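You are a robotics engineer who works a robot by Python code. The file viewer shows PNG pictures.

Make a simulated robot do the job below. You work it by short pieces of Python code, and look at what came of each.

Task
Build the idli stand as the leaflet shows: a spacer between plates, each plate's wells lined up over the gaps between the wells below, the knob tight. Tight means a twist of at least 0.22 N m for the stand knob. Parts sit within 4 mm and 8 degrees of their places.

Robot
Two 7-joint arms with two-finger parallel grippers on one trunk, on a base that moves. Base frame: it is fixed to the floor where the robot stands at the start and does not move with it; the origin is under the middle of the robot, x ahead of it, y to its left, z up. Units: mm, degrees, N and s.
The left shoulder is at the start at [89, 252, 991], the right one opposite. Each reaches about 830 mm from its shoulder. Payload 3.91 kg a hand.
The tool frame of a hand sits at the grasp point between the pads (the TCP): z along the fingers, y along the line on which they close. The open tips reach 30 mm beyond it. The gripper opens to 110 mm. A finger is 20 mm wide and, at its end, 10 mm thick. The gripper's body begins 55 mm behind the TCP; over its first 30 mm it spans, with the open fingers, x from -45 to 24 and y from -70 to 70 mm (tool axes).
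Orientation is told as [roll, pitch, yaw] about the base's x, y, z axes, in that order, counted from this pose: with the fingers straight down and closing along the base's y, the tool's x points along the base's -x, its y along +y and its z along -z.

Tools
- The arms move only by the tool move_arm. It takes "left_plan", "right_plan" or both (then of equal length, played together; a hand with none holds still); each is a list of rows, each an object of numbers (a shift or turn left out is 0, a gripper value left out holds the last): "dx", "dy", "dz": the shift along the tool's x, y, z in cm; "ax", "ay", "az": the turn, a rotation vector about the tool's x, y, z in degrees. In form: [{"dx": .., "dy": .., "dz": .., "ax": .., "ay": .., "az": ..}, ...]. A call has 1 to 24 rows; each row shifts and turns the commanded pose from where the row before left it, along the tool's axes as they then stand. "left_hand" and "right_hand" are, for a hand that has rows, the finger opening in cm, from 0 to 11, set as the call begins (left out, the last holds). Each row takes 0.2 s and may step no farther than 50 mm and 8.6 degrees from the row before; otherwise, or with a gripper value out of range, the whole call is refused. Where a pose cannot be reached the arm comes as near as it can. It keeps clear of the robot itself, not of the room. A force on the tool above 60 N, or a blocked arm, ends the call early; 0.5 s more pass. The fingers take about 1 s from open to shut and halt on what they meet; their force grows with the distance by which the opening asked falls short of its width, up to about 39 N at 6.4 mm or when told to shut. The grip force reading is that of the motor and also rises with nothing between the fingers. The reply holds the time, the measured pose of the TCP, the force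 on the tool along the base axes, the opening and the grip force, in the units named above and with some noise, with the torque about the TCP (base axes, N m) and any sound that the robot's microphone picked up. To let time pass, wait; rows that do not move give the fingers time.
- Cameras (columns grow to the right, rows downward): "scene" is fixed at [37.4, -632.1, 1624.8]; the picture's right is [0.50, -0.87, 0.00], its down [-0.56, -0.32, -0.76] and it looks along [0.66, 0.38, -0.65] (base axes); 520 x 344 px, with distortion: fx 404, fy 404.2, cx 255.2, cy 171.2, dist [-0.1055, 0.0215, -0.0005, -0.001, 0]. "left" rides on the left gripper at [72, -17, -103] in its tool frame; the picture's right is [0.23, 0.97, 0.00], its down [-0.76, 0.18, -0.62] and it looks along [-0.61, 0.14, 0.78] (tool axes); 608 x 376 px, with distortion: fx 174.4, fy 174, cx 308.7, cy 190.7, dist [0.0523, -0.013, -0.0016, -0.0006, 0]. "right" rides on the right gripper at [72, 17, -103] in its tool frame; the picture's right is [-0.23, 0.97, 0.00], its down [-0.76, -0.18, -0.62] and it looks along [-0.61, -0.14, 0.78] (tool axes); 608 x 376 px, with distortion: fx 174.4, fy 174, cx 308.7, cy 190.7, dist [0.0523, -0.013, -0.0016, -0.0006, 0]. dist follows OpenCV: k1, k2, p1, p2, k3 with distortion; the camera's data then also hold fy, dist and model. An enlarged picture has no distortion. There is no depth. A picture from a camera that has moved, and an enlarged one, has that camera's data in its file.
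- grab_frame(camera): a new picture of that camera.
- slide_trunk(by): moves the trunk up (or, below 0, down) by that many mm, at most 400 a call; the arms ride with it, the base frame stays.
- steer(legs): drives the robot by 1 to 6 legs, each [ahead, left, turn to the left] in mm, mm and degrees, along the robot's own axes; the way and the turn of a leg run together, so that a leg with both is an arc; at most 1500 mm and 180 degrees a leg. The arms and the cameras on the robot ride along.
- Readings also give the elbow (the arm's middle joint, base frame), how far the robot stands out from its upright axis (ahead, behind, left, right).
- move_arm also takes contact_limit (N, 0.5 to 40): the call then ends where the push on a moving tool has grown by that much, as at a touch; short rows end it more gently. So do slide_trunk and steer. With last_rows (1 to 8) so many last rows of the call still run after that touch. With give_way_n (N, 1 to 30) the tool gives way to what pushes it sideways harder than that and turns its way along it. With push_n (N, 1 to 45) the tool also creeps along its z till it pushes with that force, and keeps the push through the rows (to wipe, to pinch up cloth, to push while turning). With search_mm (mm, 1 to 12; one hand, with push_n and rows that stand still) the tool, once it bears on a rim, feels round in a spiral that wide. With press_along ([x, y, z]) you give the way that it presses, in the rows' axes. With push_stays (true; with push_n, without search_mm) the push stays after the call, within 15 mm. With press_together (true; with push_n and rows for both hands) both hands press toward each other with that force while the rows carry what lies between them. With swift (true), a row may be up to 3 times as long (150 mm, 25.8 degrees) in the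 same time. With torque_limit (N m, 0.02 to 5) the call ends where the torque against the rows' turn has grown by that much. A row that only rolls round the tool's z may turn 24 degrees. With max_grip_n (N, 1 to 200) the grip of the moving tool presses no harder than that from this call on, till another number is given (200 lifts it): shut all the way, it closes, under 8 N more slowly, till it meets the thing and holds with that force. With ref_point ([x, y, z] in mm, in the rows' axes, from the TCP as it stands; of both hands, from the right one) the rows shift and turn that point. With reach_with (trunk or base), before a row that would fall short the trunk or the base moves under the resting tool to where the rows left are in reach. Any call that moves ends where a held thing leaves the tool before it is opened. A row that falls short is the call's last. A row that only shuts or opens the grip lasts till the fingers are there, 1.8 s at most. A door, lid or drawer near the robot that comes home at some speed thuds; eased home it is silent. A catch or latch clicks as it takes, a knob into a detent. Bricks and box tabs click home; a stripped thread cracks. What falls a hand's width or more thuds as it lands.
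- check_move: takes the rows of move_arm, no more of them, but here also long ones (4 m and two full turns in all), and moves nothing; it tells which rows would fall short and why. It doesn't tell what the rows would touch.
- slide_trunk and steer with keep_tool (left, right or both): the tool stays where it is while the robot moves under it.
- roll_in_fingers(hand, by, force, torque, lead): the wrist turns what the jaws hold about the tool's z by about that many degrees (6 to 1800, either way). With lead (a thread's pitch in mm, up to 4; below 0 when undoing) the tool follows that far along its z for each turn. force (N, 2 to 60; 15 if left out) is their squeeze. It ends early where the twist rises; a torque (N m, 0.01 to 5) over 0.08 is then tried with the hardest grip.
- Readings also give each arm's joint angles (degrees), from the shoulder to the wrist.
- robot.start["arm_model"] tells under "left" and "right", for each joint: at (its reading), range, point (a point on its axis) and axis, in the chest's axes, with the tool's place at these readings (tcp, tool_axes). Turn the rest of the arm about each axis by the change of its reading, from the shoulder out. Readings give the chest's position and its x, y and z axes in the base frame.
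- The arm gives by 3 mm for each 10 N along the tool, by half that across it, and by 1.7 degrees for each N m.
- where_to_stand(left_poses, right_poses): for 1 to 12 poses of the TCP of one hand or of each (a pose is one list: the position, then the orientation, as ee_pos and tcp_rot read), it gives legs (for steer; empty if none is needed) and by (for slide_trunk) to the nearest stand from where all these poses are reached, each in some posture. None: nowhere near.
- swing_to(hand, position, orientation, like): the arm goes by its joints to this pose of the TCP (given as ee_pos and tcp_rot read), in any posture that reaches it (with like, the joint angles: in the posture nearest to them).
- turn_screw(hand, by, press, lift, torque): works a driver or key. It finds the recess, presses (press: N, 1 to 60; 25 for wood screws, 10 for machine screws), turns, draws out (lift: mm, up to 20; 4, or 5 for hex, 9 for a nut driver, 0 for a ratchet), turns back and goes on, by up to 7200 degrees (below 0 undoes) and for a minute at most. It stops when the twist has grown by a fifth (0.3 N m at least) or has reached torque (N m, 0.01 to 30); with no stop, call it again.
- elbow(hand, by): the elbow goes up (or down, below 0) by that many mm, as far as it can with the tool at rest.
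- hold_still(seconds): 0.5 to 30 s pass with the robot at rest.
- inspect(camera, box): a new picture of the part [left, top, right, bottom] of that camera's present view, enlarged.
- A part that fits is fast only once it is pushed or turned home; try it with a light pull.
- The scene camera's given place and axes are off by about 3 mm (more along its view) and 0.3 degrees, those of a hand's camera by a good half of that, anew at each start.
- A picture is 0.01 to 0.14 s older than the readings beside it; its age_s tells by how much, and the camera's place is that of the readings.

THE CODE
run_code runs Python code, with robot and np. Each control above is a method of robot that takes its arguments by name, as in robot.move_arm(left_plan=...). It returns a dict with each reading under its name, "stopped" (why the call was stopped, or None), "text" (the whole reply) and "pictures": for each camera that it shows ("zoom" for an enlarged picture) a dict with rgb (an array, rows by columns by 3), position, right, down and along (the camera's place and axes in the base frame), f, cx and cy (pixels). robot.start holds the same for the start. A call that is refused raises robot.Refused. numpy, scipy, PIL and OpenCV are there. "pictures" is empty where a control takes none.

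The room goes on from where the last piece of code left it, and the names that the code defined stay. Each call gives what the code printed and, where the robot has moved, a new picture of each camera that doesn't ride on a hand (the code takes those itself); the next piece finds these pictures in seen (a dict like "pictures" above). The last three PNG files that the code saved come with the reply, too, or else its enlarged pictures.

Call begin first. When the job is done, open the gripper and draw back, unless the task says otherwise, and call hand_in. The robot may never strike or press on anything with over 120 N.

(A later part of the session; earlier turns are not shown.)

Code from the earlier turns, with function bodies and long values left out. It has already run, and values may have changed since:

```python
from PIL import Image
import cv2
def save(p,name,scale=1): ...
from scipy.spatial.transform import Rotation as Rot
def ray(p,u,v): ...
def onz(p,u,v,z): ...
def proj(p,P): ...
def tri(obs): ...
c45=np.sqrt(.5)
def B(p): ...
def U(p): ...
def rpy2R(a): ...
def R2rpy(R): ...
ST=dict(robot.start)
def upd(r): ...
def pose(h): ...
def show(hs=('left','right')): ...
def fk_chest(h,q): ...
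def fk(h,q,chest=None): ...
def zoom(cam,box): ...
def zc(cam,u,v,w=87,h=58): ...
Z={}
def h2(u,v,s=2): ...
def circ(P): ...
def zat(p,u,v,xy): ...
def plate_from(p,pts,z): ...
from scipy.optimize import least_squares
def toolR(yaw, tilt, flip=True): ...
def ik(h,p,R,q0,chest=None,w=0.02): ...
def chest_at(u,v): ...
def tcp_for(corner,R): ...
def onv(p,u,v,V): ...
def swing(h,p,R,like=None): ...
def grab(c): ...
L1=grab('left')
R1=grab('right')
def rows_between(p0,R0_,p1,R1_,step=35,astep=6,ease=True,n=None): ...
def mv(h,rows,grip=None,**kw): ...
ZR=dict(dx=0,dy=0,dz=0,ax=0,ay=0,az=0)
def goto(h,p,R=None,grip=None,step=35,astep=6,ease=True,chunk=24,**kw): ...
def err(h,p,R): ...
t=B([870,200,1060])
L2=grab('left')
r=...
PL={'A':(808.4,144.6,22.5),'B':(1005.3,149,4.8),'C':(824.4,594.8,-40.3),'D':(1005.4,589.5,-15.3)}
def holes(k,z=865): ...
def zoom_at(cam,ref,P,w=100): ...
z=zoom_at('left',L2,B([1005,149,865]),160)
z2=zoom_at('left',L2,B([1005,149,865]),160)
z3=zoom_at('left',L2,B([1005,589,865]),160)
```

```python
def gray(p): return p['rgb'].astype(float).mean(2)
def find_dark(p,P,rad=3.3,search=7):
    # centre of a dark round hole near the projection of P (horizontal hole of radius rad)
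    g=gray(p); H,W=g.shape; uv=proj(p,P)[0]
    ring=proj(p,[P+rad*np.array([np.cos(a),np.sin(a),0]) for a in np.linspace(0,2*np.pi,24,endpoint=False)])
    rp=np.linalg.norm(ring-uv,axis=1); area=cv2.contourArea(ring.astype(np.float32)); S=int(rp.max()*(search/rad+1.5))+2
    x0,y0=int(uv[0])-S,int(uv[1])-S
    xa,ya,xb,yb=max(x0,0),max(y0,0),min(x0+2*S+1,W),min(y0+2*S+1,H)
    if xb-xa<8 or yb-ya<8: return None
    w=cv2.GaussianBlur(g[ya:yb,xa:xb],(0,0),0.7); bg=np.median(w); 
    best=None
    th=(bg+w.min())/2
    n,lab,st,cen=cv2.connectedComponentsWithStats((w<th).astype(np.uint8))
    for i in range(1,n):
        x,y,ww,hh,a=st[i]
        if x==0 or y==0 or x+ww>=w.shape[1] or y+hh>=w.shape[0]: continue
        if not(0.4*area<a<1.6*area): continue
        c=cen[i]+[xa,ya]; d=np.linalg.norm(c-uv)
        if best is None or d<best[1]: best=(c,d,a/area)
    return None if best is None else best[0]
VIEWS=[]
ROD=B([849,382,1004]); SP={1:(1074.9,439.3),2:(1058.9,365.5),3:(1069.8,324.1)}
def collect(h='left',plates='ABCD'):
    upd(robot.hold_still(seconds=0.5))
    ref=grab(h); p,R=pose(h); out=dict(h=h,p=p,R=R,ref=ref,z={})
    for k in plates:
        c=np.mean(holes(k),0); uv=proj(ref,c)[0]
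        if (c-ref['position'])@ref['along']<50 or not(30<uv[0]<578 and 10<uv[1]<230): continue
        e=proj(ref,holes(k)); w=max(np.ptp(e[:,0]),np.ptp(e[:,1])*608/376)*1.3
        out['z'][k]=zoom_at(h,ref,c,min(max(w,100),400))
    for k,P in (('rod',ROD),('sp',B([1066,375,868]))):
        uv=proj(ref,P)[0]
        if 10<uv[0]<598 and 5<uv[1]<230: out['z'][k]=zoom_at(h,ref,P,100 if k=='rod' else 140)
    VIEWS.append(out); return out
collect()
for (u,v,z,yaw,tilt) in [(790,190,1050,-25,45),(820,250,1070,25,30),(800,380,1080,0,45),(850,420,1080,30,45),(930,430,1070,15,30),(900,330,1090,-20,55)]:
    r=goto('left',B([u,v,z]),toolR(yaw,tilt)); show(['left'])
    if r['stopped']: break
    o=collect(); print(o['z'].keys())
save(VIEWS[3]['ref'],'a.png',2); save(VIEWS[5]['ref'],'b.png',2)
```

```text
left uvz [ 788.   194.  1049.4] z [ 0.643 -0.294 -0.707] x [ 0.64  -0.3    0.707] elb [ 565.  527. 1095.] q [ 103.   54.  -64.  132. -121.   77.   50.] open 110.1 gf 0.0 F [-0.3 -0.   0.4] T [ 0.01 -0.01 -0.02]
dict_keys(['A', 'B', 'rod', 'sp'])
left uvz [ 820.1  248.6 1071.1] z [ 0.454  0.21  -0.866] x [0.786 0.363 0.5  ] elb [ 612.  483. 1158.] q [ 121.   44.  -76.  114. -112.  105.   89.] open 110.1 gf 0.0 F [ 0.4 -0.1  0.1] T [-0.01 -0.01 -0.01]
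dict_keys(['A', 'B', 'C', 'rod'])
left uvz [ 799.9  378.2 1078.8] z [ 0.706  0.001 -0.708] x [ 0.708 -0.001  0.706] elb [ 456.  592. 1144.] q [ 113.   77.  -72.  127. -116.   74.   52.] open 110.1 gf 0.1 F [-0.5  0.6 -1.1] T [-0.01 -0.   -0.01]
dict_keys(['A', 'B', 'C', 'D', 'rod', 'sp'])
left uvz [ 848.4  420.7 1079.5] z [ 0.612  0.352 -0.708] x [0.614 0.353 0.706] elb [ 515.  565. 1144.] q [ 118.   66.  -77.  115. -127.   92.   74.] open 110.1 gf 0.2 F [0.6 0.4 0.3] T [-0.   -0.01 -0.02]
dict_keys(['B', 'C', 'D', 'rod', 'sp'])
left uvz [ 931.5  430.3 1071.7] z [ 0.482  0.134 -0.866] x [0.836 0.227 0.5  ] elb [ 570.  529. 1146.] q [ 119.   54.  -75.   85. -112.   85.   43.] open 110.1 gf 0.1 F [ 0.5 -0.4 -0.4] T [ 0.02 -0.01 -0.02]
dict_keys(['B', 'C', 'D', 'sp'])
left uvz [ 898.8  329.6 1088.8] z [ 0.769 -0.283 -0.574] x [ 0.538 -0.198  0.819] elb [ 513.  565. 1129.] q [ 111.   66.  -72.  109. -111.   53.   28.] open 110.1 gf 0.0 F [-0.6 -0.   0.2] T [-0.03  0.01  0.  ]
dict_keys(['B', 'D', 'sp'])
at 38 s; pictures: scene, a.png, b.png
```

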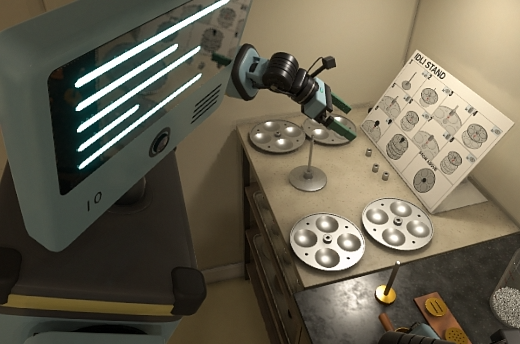

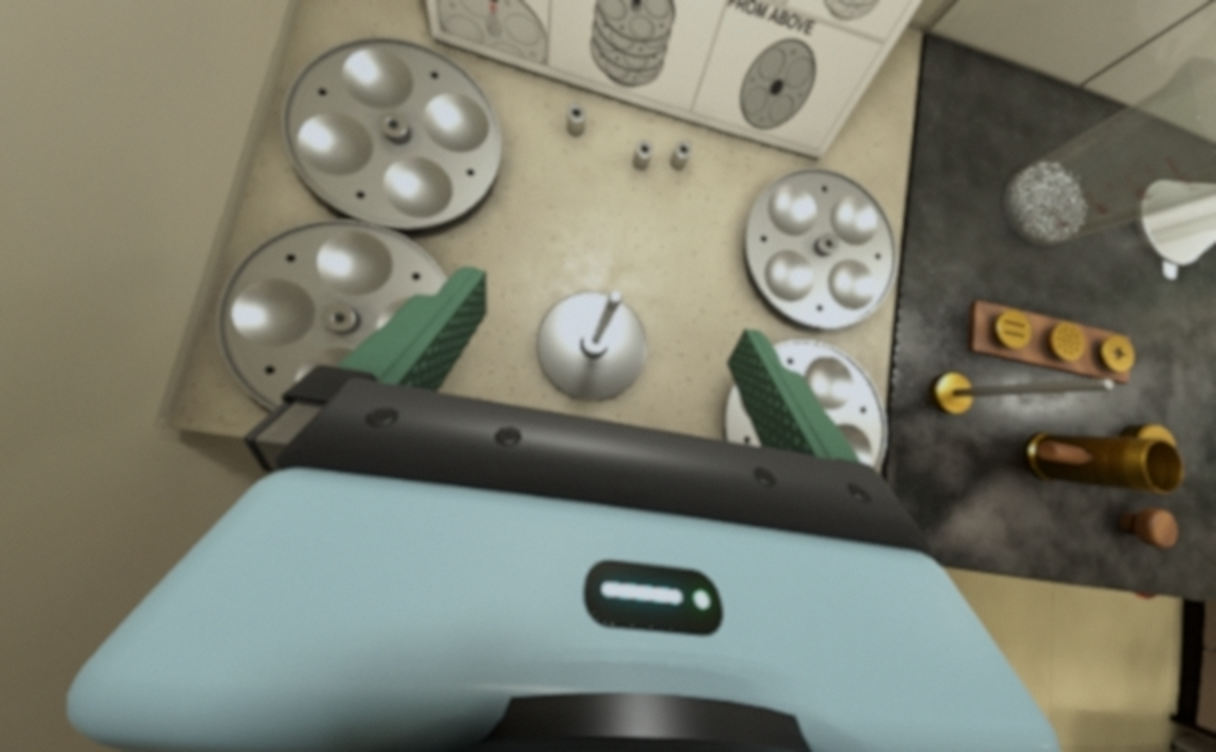

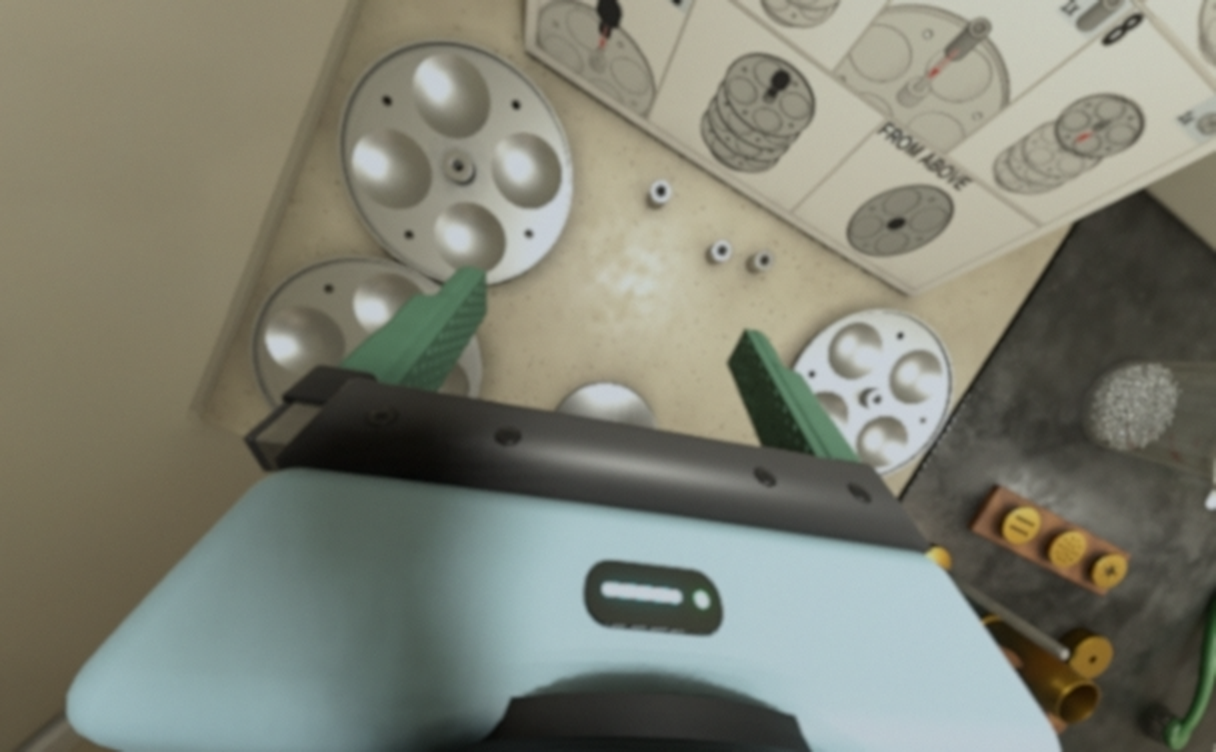

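```python
OBS=[]
for vi,o in enumerate(VIEWS):
    for k in 'ABCD':
        if k in o['z']:
            for i,P in enumerate(holes(k)):
                c=find_dark(o['z'][k],P,search=9)
                if c is not None: OBS.append(('left',vi,o['z'][k],k,i,c))
for k in 'ABCD':
    for i,P in enumerate(holes(k)):
        c=find_dark(Z[k],P)
        if c is not None: OBS.append(('scene',-1,Z[k],k,i,c))
print(len(OBS))
def corr(p,c):
    # c: 3 shift along camera axes, 3 turn about camera axes (deg)
    q=dict(p); M=np.array([p['right'],p['down'],p['along']],float).T
    q['position']=np.array(p['position'])+M@c[:3]; M=M@Rot.from_rotvec(np.radians(c[3:6])).as_matrix()
    q['right'],q['down'],q['along']=M.T; return q
def unpack(x): return x[:6],x[6:12],x[12],x[13],x[14:26].reshape(4,3)
def res(x,use):
    cl,cs,z,rad,pl=unpack(x); out=[]
    for (cam,vi,p,k,i,c),ok in zip(OBS,use):
        if not ok: continue
        u,v,a=pl['ABCD'.index(k)]; P=B([u+rad*np.cos(np.radians(a+90*i)),v+rad*np.sin(np.radians(a+90*i)),z])
        q=corr(p,cl if cam=='left' else cs); o,d=ray(q,*c); e=(P-o)-d*((P-o)@d)
        out.append(e/0.4)
    return np.r_[np.concatenate(out),cl[:3]/1.5,cl[3:]/0.2,cs[:3]/3,cs[3:]/0.3]
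x0=np.r_[np.zeros(12),865,69,np.array([PL[k] for k in 'ABCD']).ravel()]
use=np.ones(len(OBS),bool)
for it in range(2):
    s=least_squares(res,x0,args=(use,),loss='soft_l1'); x0=s.x
    e=np.linalg.norm(res(s.x,np.ones(len(OBS),bool))[:-12].reshape(-1,3),axis=1)*0.4; use=e<2.0
print([np.round(a,2) for a in unpack(s.x)]); print(use.sum())
E=res(s.x,np.ones(len(OBS),bool))[:-12].reshape(-1,3)*0.4
for vi in range(-1,len(VIEWS)):
    m=np.array([o[1]==vi for o in OBS])&use; print(vi,m.sum(),U(E[m].mean(0)).round(2),np.sqrt((E[m]**2).sum(1).mean()).round(2))
```

```text
79
[array([ 0.87,  1.46, -2.83,  0.1 , -0.12,  0.04]), array([-1.61,  1.09,  7.74,  0.15,  0.34, -0.14]), np.float64(869.44), np.float64(68.39), array([[ 811.09,  144.18,   22.49],
       [1006.74,  148.81,    4.77],
       [ 828.55,  590.  ,  -40.33],
       [1008.37,  585.96,  -15.2 ]])]
79
-1 16 [ 0.  0. -0.] 0.14
0 8 [0.21 0.05 0.15] 0.39
1 8 [-0.61  0.78 -0.5 ] 1.16
2 10 [ 0.16 -0.2   0.11] 0.36
3 14 [ 0.05 -0.13  0.17] 0.37
4 9 [-0.39  0.18 -0.23] 0.62
5 8 [ 0.15  0.25 -0.17] 0.56
6 6 [ 0.25 -0.5   0.13] 0.66
at 38 s; pictures: none, as the robot has not moved
```

```python
CL,CS,ZP,RAD,pl=unpack(s.x)
for i,k in enumerate('ABCD'): PL[k]=tuple(pl[i])
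def holes(k,z=None):
    u,v,a=PL[k]; z=ZP if z is None else z
    return [B([u+RAD*np.cos(np.radians(a+90*i)),v+RAD*np.sin(np.radians(a+90*i)),z]) for i in range(4)]
CORN=np.array([-10,0,30.])
def corner(h='left'):
    p,R=pose(h); return U(p+R@CORN)
def fine(h,p,R,tol=0.4,n=3,grip=None):
    for i in range(n):
        pp,RR_=pose(h)
        if np.linalg.norm(pp-p)<tol and np.degrees(Rot.from_matrix(RR_@R.T).magnitude())<0.3: break
        r=mv(h,rows_between(pp,RR_,p,R,ease=False)+[ZR],grip)
        if r['stopped']: print('STOP',r['stopped']); break
def goc(c,R,grip=None,precise=False,**kw):
    t=B(c)-R@CORN; r=goto('left',t,R,grip,**kw)
    if precise and not r['stopped']: fine('left',t,R)
    return r
RA=toolR(-10,45)
goc([830,200,1040],RA,grip=40); 
goc([PL['A'][0],PL['A'][1],960],RA); show(['left'])
goc([PL['A'][0],PL['A'][1],900],RA,precise=True,step=20); show(['left']); print(corner())
ref=grab('left'); save(ref,'a.png',2)
z=zoom_at('left',ref,B([*PL['A'][:2],885]),110); save(z,'b.png',2)
z=zc('scene',322,232,110,73); save(z,'c.png',2)
```

```text
left uvz [797.8 144.  988.6] z [ 0.697 -0.127 -0.706] x [ 0.696 -0.12   0.708] elb [ 620.  473. 1093.] q [ 106.   42.  -81.  129. -139.   85.   76.] open 40.4 gf 0.1 F [-0.5  0.5 -0.7] T [0.   0.01 0.  ]
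left uvz [796.6 144.8 928.1] z [ 0.698 -0.121 -0.706] x [ 0.695 -0.123  0.708] elb [ 612.  470. 1062.] q [ 101.   42.  -86.  128. -148.   81.   79.] open 40.4 gf 0.0 F [ 0.1 -0.2 -0.2] T [-0.01 -0.01 -0.01]
[810.61143897 142.40271425 899.84048676]
at 44 s; pictures: scene, a.png, b.png, c.png
```

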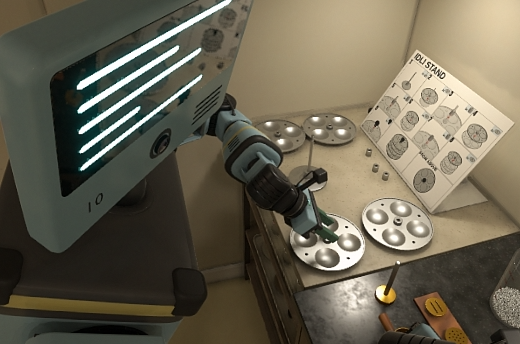

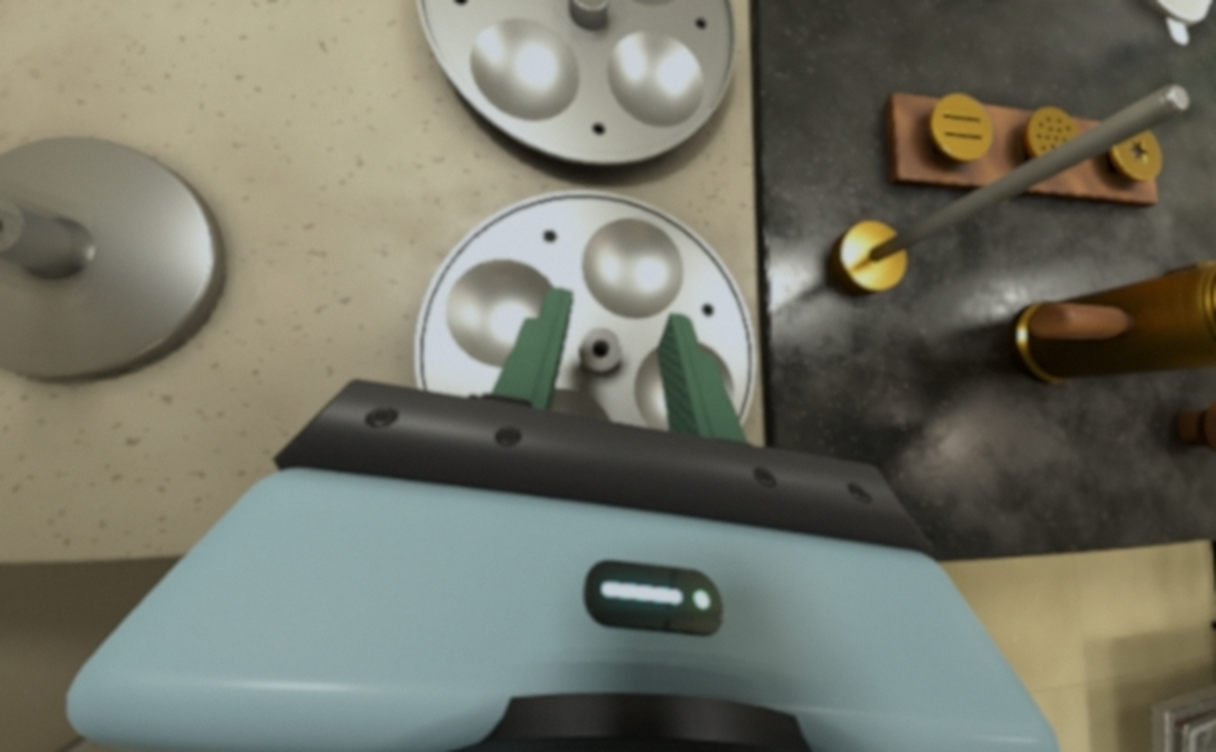

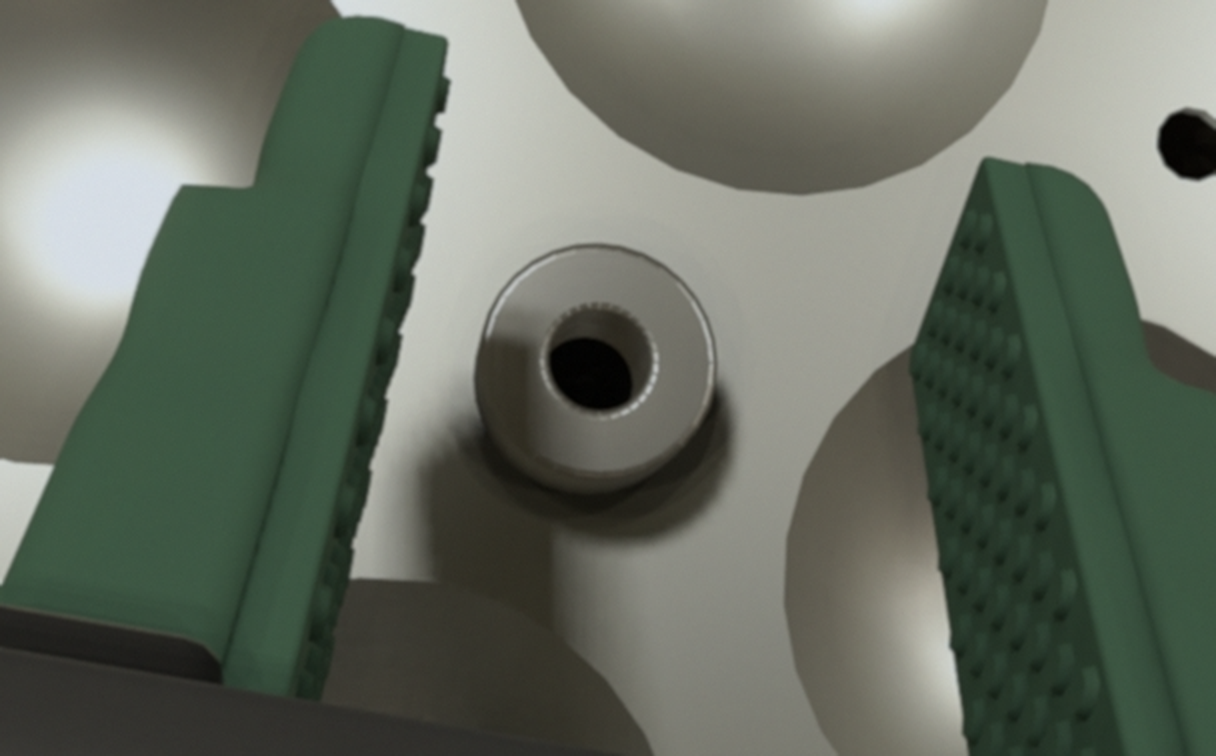

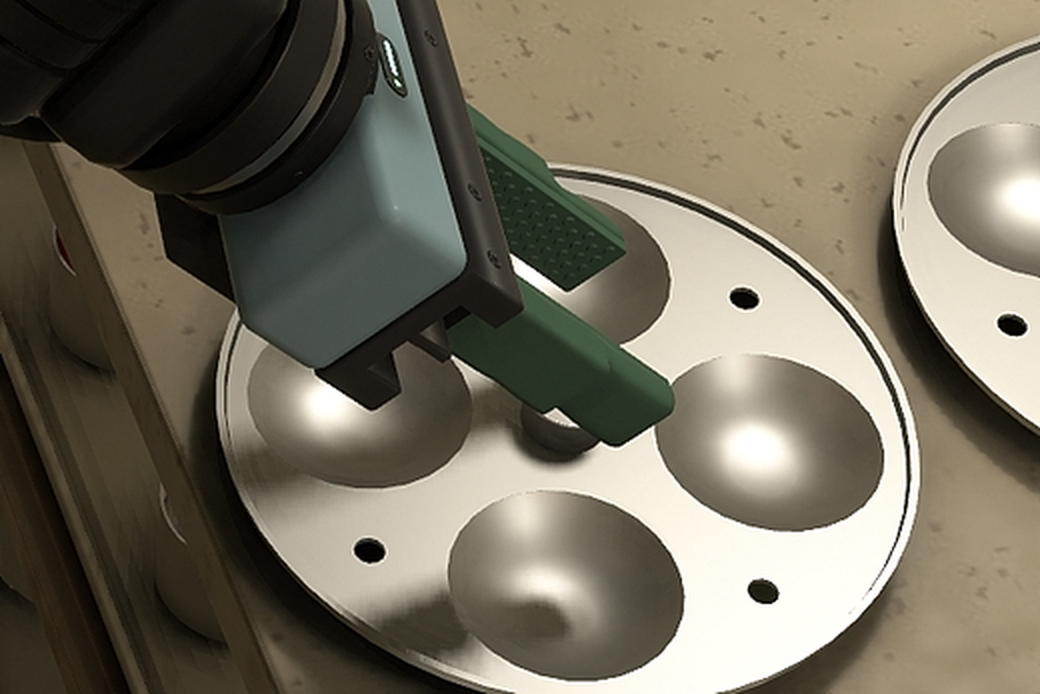

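```python
zl=zoom_at('left',ref,B([*PL['A'][:2],885]),110); p,R=pose('left')
for nm,q in (('raw',zl),('cor',corr(zl,CL))):
    print(nm,(proj(q,[p+R@np.array(t) for t in ([10,-20.2,30],[10,20.2,30],[-10,20.2,30])])*2+.5).round(), U(onz(q,*h2(599,360),ZP+11)).round(2))
print(PL['A'])
qs=corr(z,CS); print((proj(qs,[p+R@np.array(t) for t in ([10,-20.2,30],[-10,-20.2,30])])*2+.5).round())
for d in ([0,1,0],[0,1,0],[0,-1,0],[0,-1,0],[0,0,0],[1,0,0],[-1,0,0]):
    p0,R=pose('left'); dd=R.T@B(d)/10
    mv('left',[dict(dx=dd[0],dy=dd[1],dz=dd[2]),ZR]); print(d,U(pose('left')[0]-p0).round(2))
```

```text
raw [[445.  76.]
 [971. 188.]
 [894. 399.]] [813.71 144.8  880.44]
cor [[443.  69.]
 [958. 179.]
 [885. 388.]] [812.83 144.44 880.44]
(np.float64(811.0895498460633), np.float64(144.18478031010798), np.float64(22.48810145065245))
[[621. 246.]
 [560. 287.]]
[0, 1, 0] [ 0.07 -0.49  0.3 ]
[0, 1, 0] [-1.2   1.91  0.1 ]
[0, -1, 0] [ 0.07 -0.07 -0.1 ]
[0, -1, 0] [-0.21  0.21  0.5 ]
[0, 0, 0] [-0.07 -0.07 -0.2 ]
[1, 0, 0] [ 1.56 -1.56 -0.3 ]
[-1, 0, 0] [-1.13  2.12  1.5 ]
at 48 s; pictures: scene, 106_zoom.png
```

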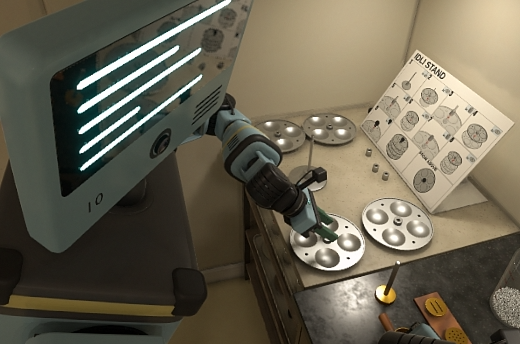

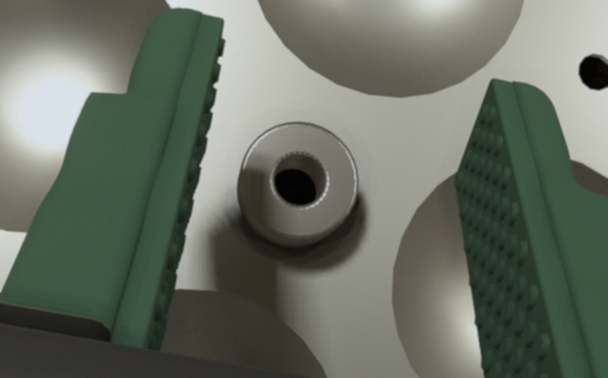

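```python
q=corr(zl,CL)
pz=np.array(zl['position'])  # pose at which zl was taken is p (stored above)
R_=rpy2R(R2rpy(RA))
o,d=ray(q,*h2(912,372)); 
# camera pose in tool frame is constant: derive from a fresh picture
f=grab('left'); p,R=pose('left'); fq=corr(f,CL)
CAMP=R.T@(fq['position']-p); CAMR=R.T@np.array([fq['right'],fq['down'],fq['along']]).T
def tray(z,u,v):
    d=CAMR@np.array([(u-z['cx'])/z['f'],(v-z['cy'])/z['f'],1.]); return CAMP,d/np.linalg.norm(d)
UPT=np.array([c45,0,-c45])
for (u,v),nom in (((912,372),[-10,21.2,30]),((987,157),[10,21.2,30]),((447,38),[10,-21.2,30])):
    o,d=tray(zl,*h2(u,v)); X=o+d*((np.array(nom)-o)@UPT)/(d@UPT); print(X.round(2),(X-nom).round(2))
print(CAMP)
CORN=np.array([-10+1.3,0.8,30+1.3])
tgt=[812.8,144.4]
goc([*tgt,882],RA,grip=34,step=10); print(corner())
p,R=pose('left'); t=B([*tgt,862])-RA@CORN
r=mv('left',rows_between(p,R,t,RA,n=20,ease=False),contact_limit=3); print(r['stopped']); show(['left']); print(corner())
ref=grab('left'); z=zoom_at('left',ref,B([*PL['A'][:2],880]),110); save(z,'b.png',2)
z=zc('scene',322,236,87,58); save(z,'c.png',2)
```

```text
[-8.52 22.6  31.48] [1.48 1.4  1.48]
[11.65 22.46 31.65] [1.65 1.26 1.65]
[ 11.8  -19.58  31.8 ] [1.8  1.62 1.8 ]
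[  74.3771422   -15.25883271 -104.07318142]
[814.12290915 142.14621254 880.94271132]
stopped in row 13 (left hand): the force on the tool changed by as much as was asked; the commanded pose now lies on the row's line, as far along as the tool got
left uvz [795.8 146.5 901. ] z [ 0.697 -0.124 -0.706] x [ 0.695 -0.121  0.708] elb [ 607.  470. 1048.] q [  97.   42.  -88.  126. -153.   79.   79.] open 34.3 gf 0.0 F [-0.8  0.   1.2] T [-0.06  0.04  0.  ]
STOPPED stopped in row 13 (left hand): the force on the tool changed by as much as was asked; the commanded pose now lies on the row's line, as far along as the tool got
[811.42128607 142.91478372 872.74468248]
at 52 s; pictures: scene, b.png, c.png
```

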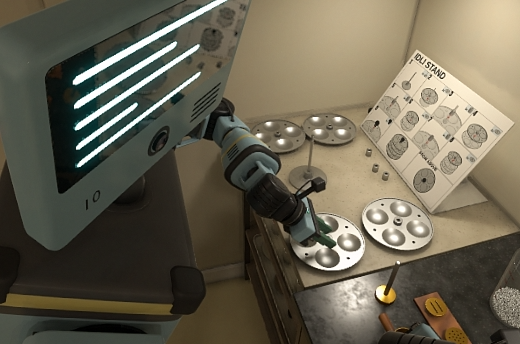

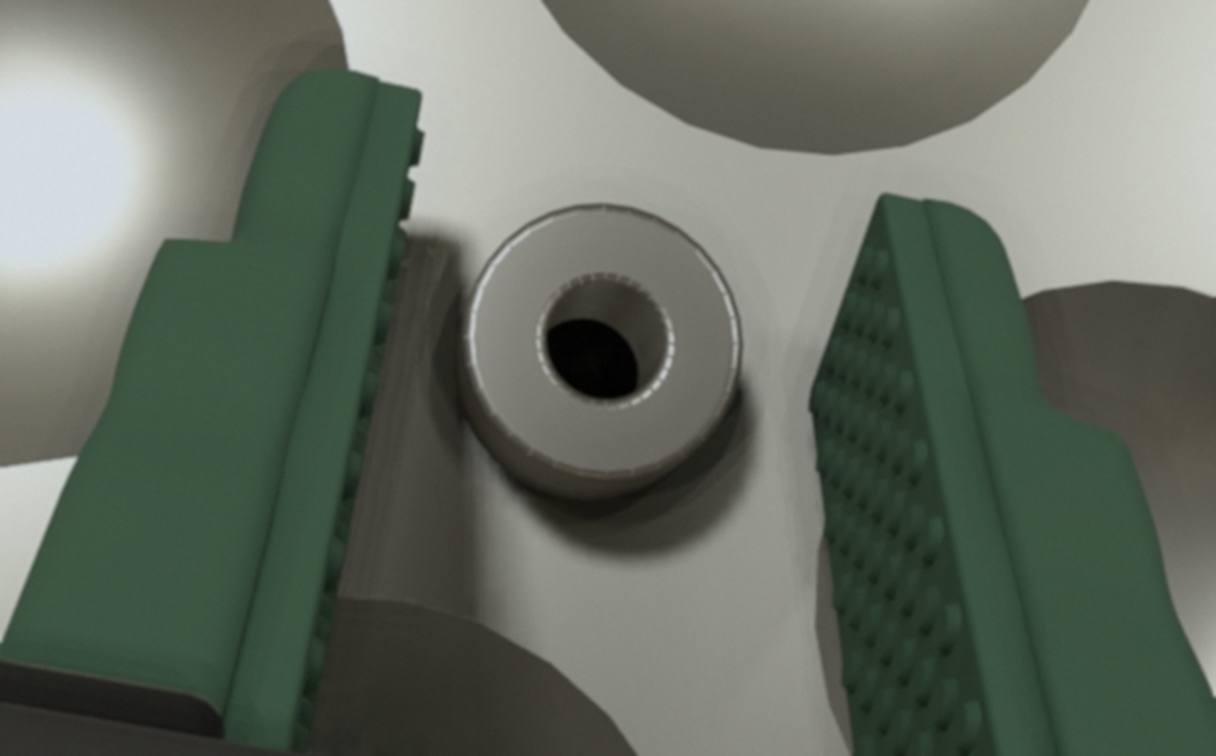

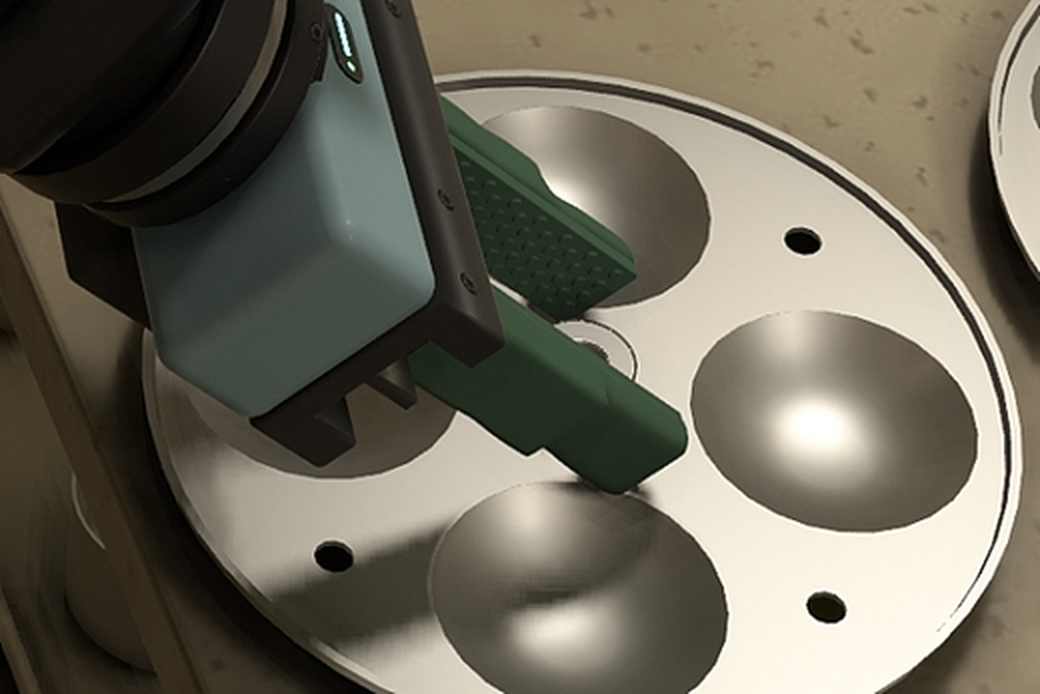

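```python
def rel(h,d,n=1,grip=None,extra=0,**kw):
    p0,R=pose(h); dd=R.T@B(d)/10/n
    return mv(h,[dict(dx=float(dd[0]),dy=float(dd[1]),dz=float(dd[2]))]*n+[ZR]*extra,grip,**kw)
print(z['f'])
z=zoom_at('left',ref,B([*PL['A'][:2],880]),110); print('depth for 22mm hub',z['f']*22/(275/2), 'hub top',U(onz(corr(z,CL),*h2(605,340),883)))
rel('left',[0,0,0.8]); print(corner())
r=mv('left',[ZR]*3,grip=0); show(['left']); print(corner())
r=upd(robot.hold_still(seconds=1)); show(['left'])
r=rel('left',[0,0,30],n=6,extra=1); r=upd(robot.hold_still(seconds=1.5)); show(['left']); print(corner())
ref=grab('left'); save(ref,'a.png',2); z=zoom_at('left',ref,B(corner()+[0,0,10]),110); save(z,'b.png',2)
zs=zc('scene',324,228,110,73); save(zs,'c.png',2)
```

```text
2343.0
depth for 22mm hub 155.024 hub top [812.43901494 144.05339202 883.        ]
[811.70412878 143.05620507 873.24468248]
left uvz [796.1 146.7 901.5] z [ 0.698 -0.123 -0.706] x [ 0.695 -0.123  0.708] elb [ 607.  470. 1048.] q [  97.   42.  -88.  127. -153.   79.   79.] open 20.7 gf 39.0 F [0.8 0.3 0.5] T [ 0.01 -0.04 -0.03]
[811.70831895 143.08252787 873.24366325]
left uvz [796.1 146.7 901.5] z [ 0.698 -0.123 -0.706] x [ 0.695 -0.123  0.708] elb [ 607.  470. 1048.] q [  97.   42.  -88.  127. -153.   79.   79.] open 20.7 gf 39.0 F [ 0.6 -0.3  0.1] T [ 0.04 -0.04 -0.02]
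left uvz [797.3 147.4 932.2] z [ 0.698 -0.12  -0.706] x [ 0.695 -0.121  0.708] elb [ 609.  476. 1062.] q [ 100.   42.  -85.  128. -148.   81.   78.] open 20.7 gf 39.1 F [-0.1  0.3 -0.8] T [-0.01  0.01 -0.03]
[812.92694346 143.94131309 903.94271132]
at 57 s; pictures: scene, a.png, b.png, c.png
```

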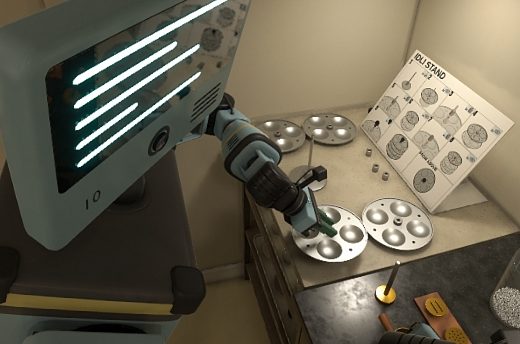

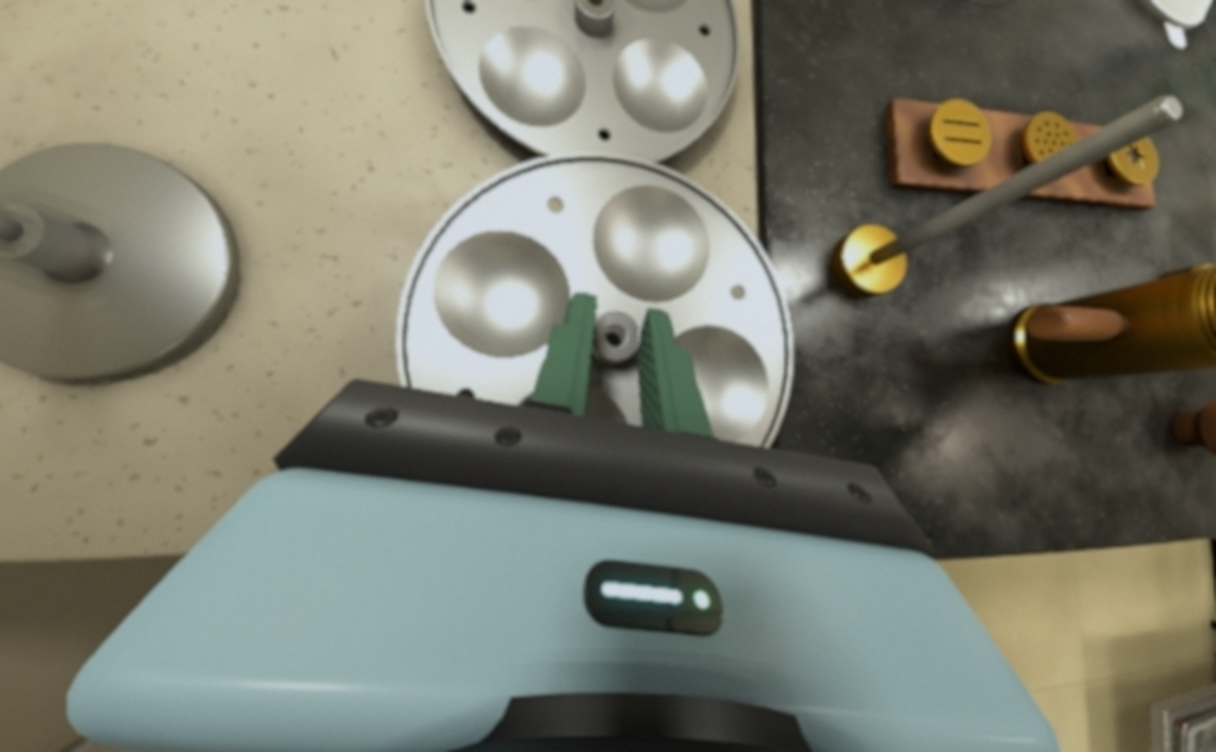

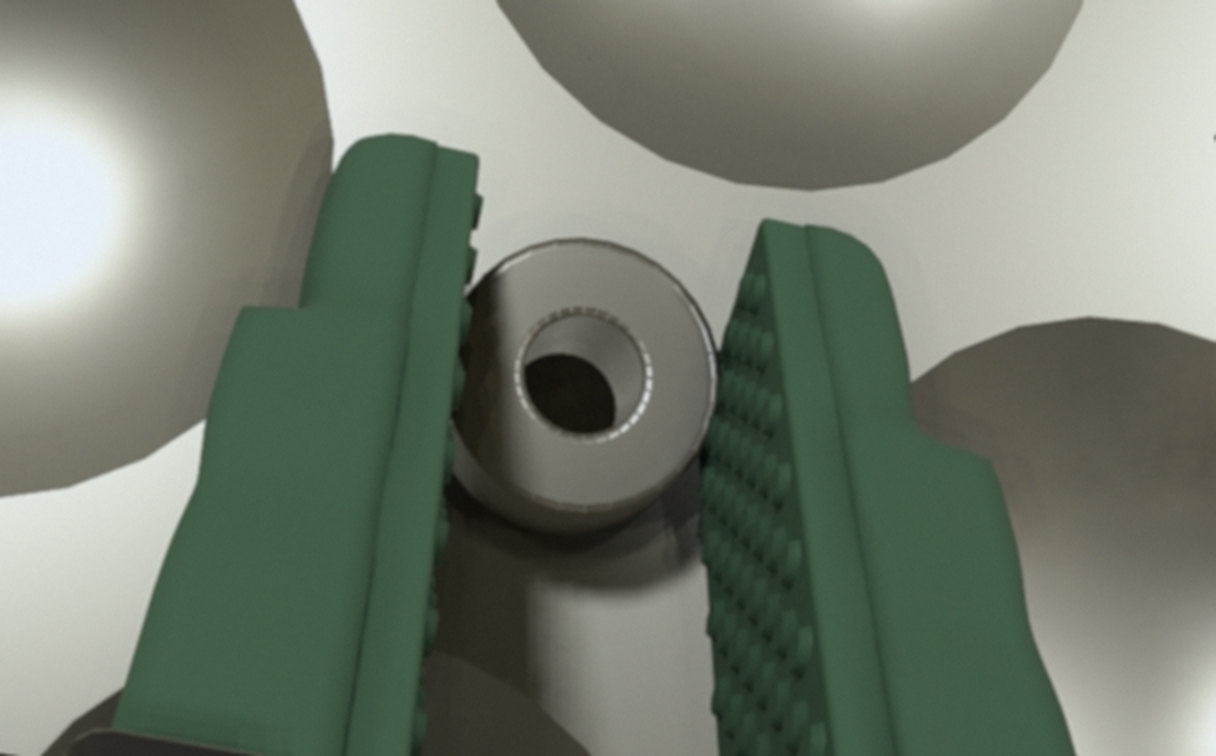

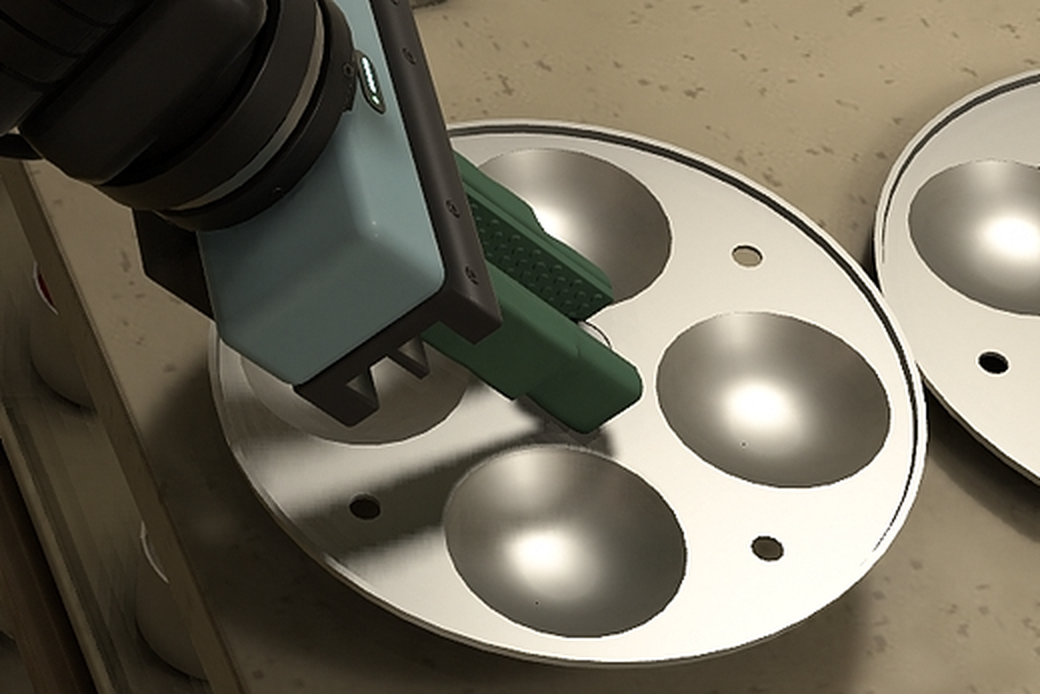

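```python
HOLD_Z=z; HOLD_pose=pose('left'); HOLD_S=zs
def crop(p,P,S=60,k=3,marks=()):
    uv=proj(p,P)[0]; x0,y0=int(uv[0])-S,int(uv[1])-S
    M=np.array([[k,0,-x0*k+(k-1)/2],[0,k,-y0*k+(k-1)/2]],float)
    im=cv2.warpAffine(p['rgb'],M,(2*S*k,2*S*k),flags=cv2.INTER_CUBIC)
    for m in marks:
        pts=(proj(p,m)-[x0,y0])*k+(k-1)/2
        for a in pts: cv2.circle(im,(int(round(a[0]*4)),int(round(a[1]*4))),4,(255,0,0),-1,cv2.LINE_AA,2)
    return im,(x0,y0,k)
def ringp(c,r,n=24): return np.array([B([c[0]+r*np.cos(a),c[1]+r*np.sin(a),c[2]]) for a in np.linspace(0,2*np.pi,n,endpoint=False)])
qs=corr(Z['stand'],CS)
c,r_,e=circ([onz(qs,*h2(u,v),861) for u,v in [(296,480),(480,362),(712,510),(530,635),(400,605),(650,600),(370,385),(640,405)]]); print('base',U([*c,0]),r_,e, zat(qs,*h2(558,40),c))
rodv=[(i,corr(o['z']['rod'],CL)) for i,o in enumerate(VIEWS) if 'rod' in o['z']]
RT=np.r_[U([*c,0])[:2],1009]
ims=[];CR=[]
for i,q in rodv+[(-1,qs)]:
    im,cr=crop(q,B(RT),marks=[ringp(RT,4,12)]); ims.append(im); CR.append((i,q,cr))
print([(i,cr) for i,q,cr in CR])
Image.fromarray(np.vstack([np.hstack(ims[:3]),np.hstack(ims[3:6])])).save('a.png')
```

```text
base [852.47344815 380.58673569   0.        ] 54.6922077207889 0.46949566294503076 (np.float64(1007.5582798999778), np.float64(0.22565778340391396))
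[(0, (256, 96, 3)), (1, (208, 89, 3)), (2, (253, 106, 3)), (3, (252, 101, 3)), (4, (263, 110, 3)), (-1, (218, -43, 3))]
at 57 s; pictures: a.png
```

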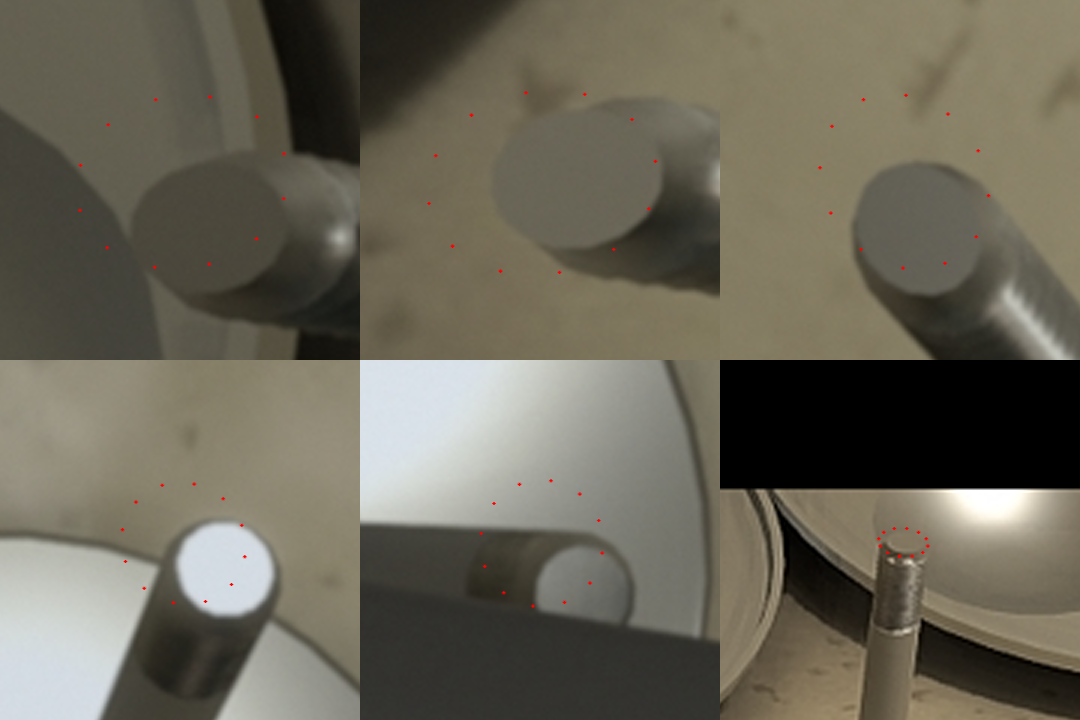

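```python
def uncrop(cr,u,v): x0,y0,k=cr; return ((u-(k-1)/2)/k+x0,(v-(k-1)/2)/k+y0)
pts=[(208,228),(217,179),(197,229),(225,209),(223,233),(183,184)]
obs=[(q,*uncrop(cr,*pt)) for (i,q,cr),pt in zip(CR,pts)]
X,e=tri(obs); print(U(X).round(2),np.round(e,2))
X,e=tri(obs[:5]); print(U(X).round(2),np.round(e,2))
for ob in obs: print(U(onz(*ob,X[2])).round(1))
RT=U(X)
# held plate: hub top centre
p,R=pose('left')
o,d=tray(HOLD_Z,*h2(583,375)); 
for dep in (140,142,144,146):
    Xh=o+d*dep/(d@CAMR[:,2]); print(dep,Xh.round(1),U(p+R@Xh).round(1))
print(HOLD_Z['f'],HOLD_Z['f']*22/(274/2), 'corner',corner())
zz=zoom_at('left',ref,B(corner()),230); save(zz,'a.png',2)
qs=corr(HOLD_S,CS)
for zt in (900,902,904): print(plate_from(qs,[h2(*x) for x in [(747,255),(767,548),(365,507)]],zt)[0], circ([U(onz(qs,*h2(*x),zt)) for x in [(747,255),(767,548),(365,507)]]))
```

```text
[ 850.92  377.4  1011.09] [0.42 0.41 0.4  0.56 0.6  0.12]
[ 850.9   377.4  1011.12] [0.42 0.43 0.37 0.55 0.61]
[ 850.6  377.1 1011.1]
[ 851.3  377.3 1011.1]
[ 850.7  377.7 1011.1]
[ 850.6  377.9 1011.1]
[ 851.4  377.  1011.1]
[ 851.   377.2 1011.1]
140 [ 3.6  0.2 17.1] [811.6 144.7 922.7]
142 [ 2.6  0.5 18.8] [812.1 144.4 920.7]
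144 [ 1.5  0.7 20.6] [812.6 144.1 918.8]
146 [ 0.5  0.9 22.3] [813.  143.8 916.8]
968.9 155.5897810218978 corner [812.92694346 143.94131309 903.94271132]
[820.9022525  123.42438186 900.        ] (array([812.21542854, 144.62268503]), np.float64(68.50383352465553), np.float64(1.0818836393161705e-09))
[819.9350332  121.92631555 902.        ] (array([811.27237473, 143.0656481 ]), np.float64(68.3132657694925), np.float64(1.091369569297098e-09))
[818.96781391 120.42824923 904.        ] (array([810.32932093, 141.50861117]), np.float64(68.12269801432373), np.float64(1.1017506926965087e-09))
at 57 s; pictures: a.png
```

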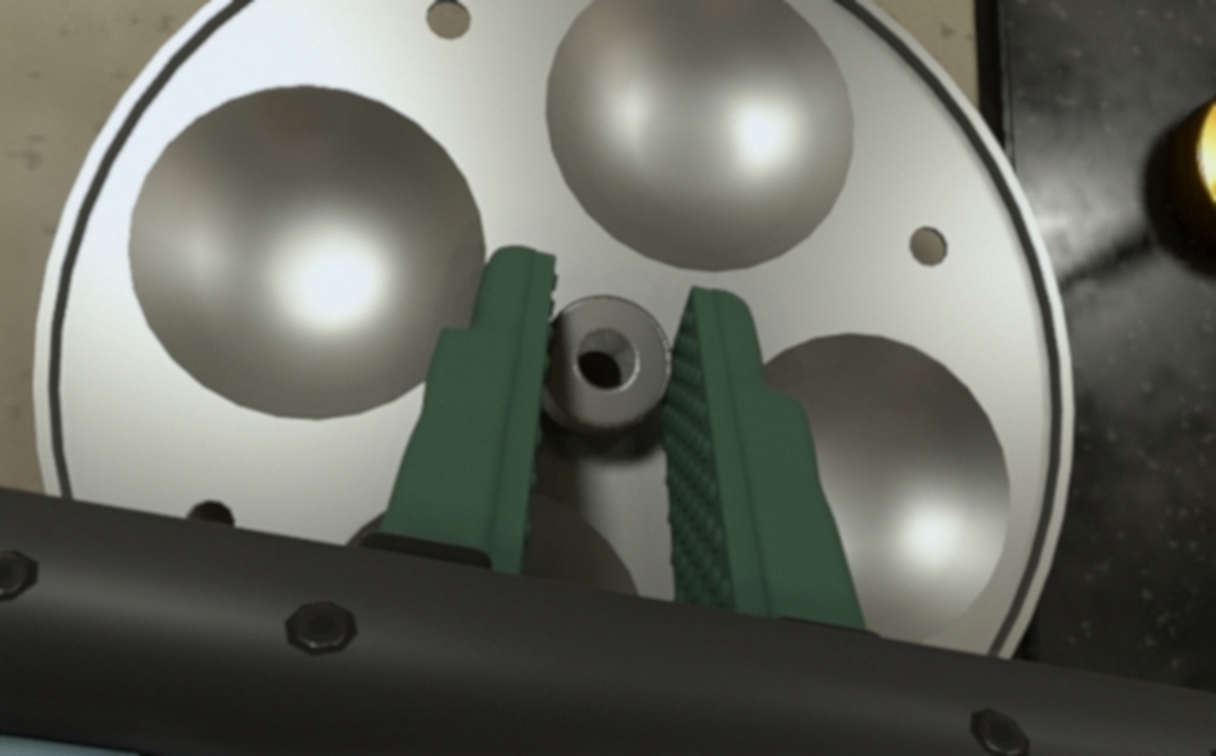

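```python
DOWN_T=-UPT
def held_from(z,u,v,hgt):
    # hole's top centre in the tool frame; hgt: height of that face over the finger corner
    o,d=tray(z,u,v); return o+d*((CORN+UPT*hgt-o)@UPT)/(d@UPT)
HT=held_from(HOLD_Z,*h2(583,375),7.2); print(HT, U(p+R@HT))
def place_pt(Pt,c,R,**kw):   # bring tool point Pt to table point c
    return goto('left',B(c)-R@Pt,R,**kw)
def where(Pt,h='left'):
    p,R=pose(h); return U(p+R@Pt)
RP=toolR(4.5,45)
place_pt(HT,[815,150,1062],RA,step=25); 
r=place_pt(HT,[RT[0],RT[1],1062],RP,step=25); show(['left'])
mid=HT+DOWN_T*6; dr=(mid-CAMP)/np.linalg.norm(mid-CAMP)
LOOK=mid+dr*(14/(dr@DOWN_T))
place_pt(LOOK,RT,RP,step=10); upd(robot.hold_still(seconds=0.5)); print(where(LOOK),where(HT)); show(['left'])
ref=grab('left'); save(ref,'a.png',2); z=zoom_at('left',ref,B(where(HT)),100); save(z,'b.png',2)
zs=zc('scene',311,145,130,87); save(zs,'c.png',2)
```

```text
[-2.44227777  1.56228125 27.37538458] [814.40844816 142.90199331 911.14463638]
left uvz [ 834.2  376.7 1082.4] z [ 0.701  0.047 -0.712] x [0.71  0.053 0.702] elb [ 491.  580. 1133.] q [ 111.   70.  -68.  121. -119.   78.   54.] open 20.7 gf 39.2 F [ 0.   0.3 -2. ] T [-0.03  0.01  0.01]
[ 850.91516107  379.35350147 1010.65272045] [ 847.24221932  380.60568432 1030.64653165]
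left uvz [ 829.5  380.8 1051.7] z [ 0.706  0.056 -0.706] x [0.704 0.055 0.708] elb [ 479.  581. 1127.] q [ 108.   73.  -71.  123. -123.   74.   56.] open 20.7 gf 39.0 F [ 0.4  0.4 -0.9] T [-0.01  0.02 -0.01]
at 64 s; pictures: scene, a.png, b.png, c.png
```

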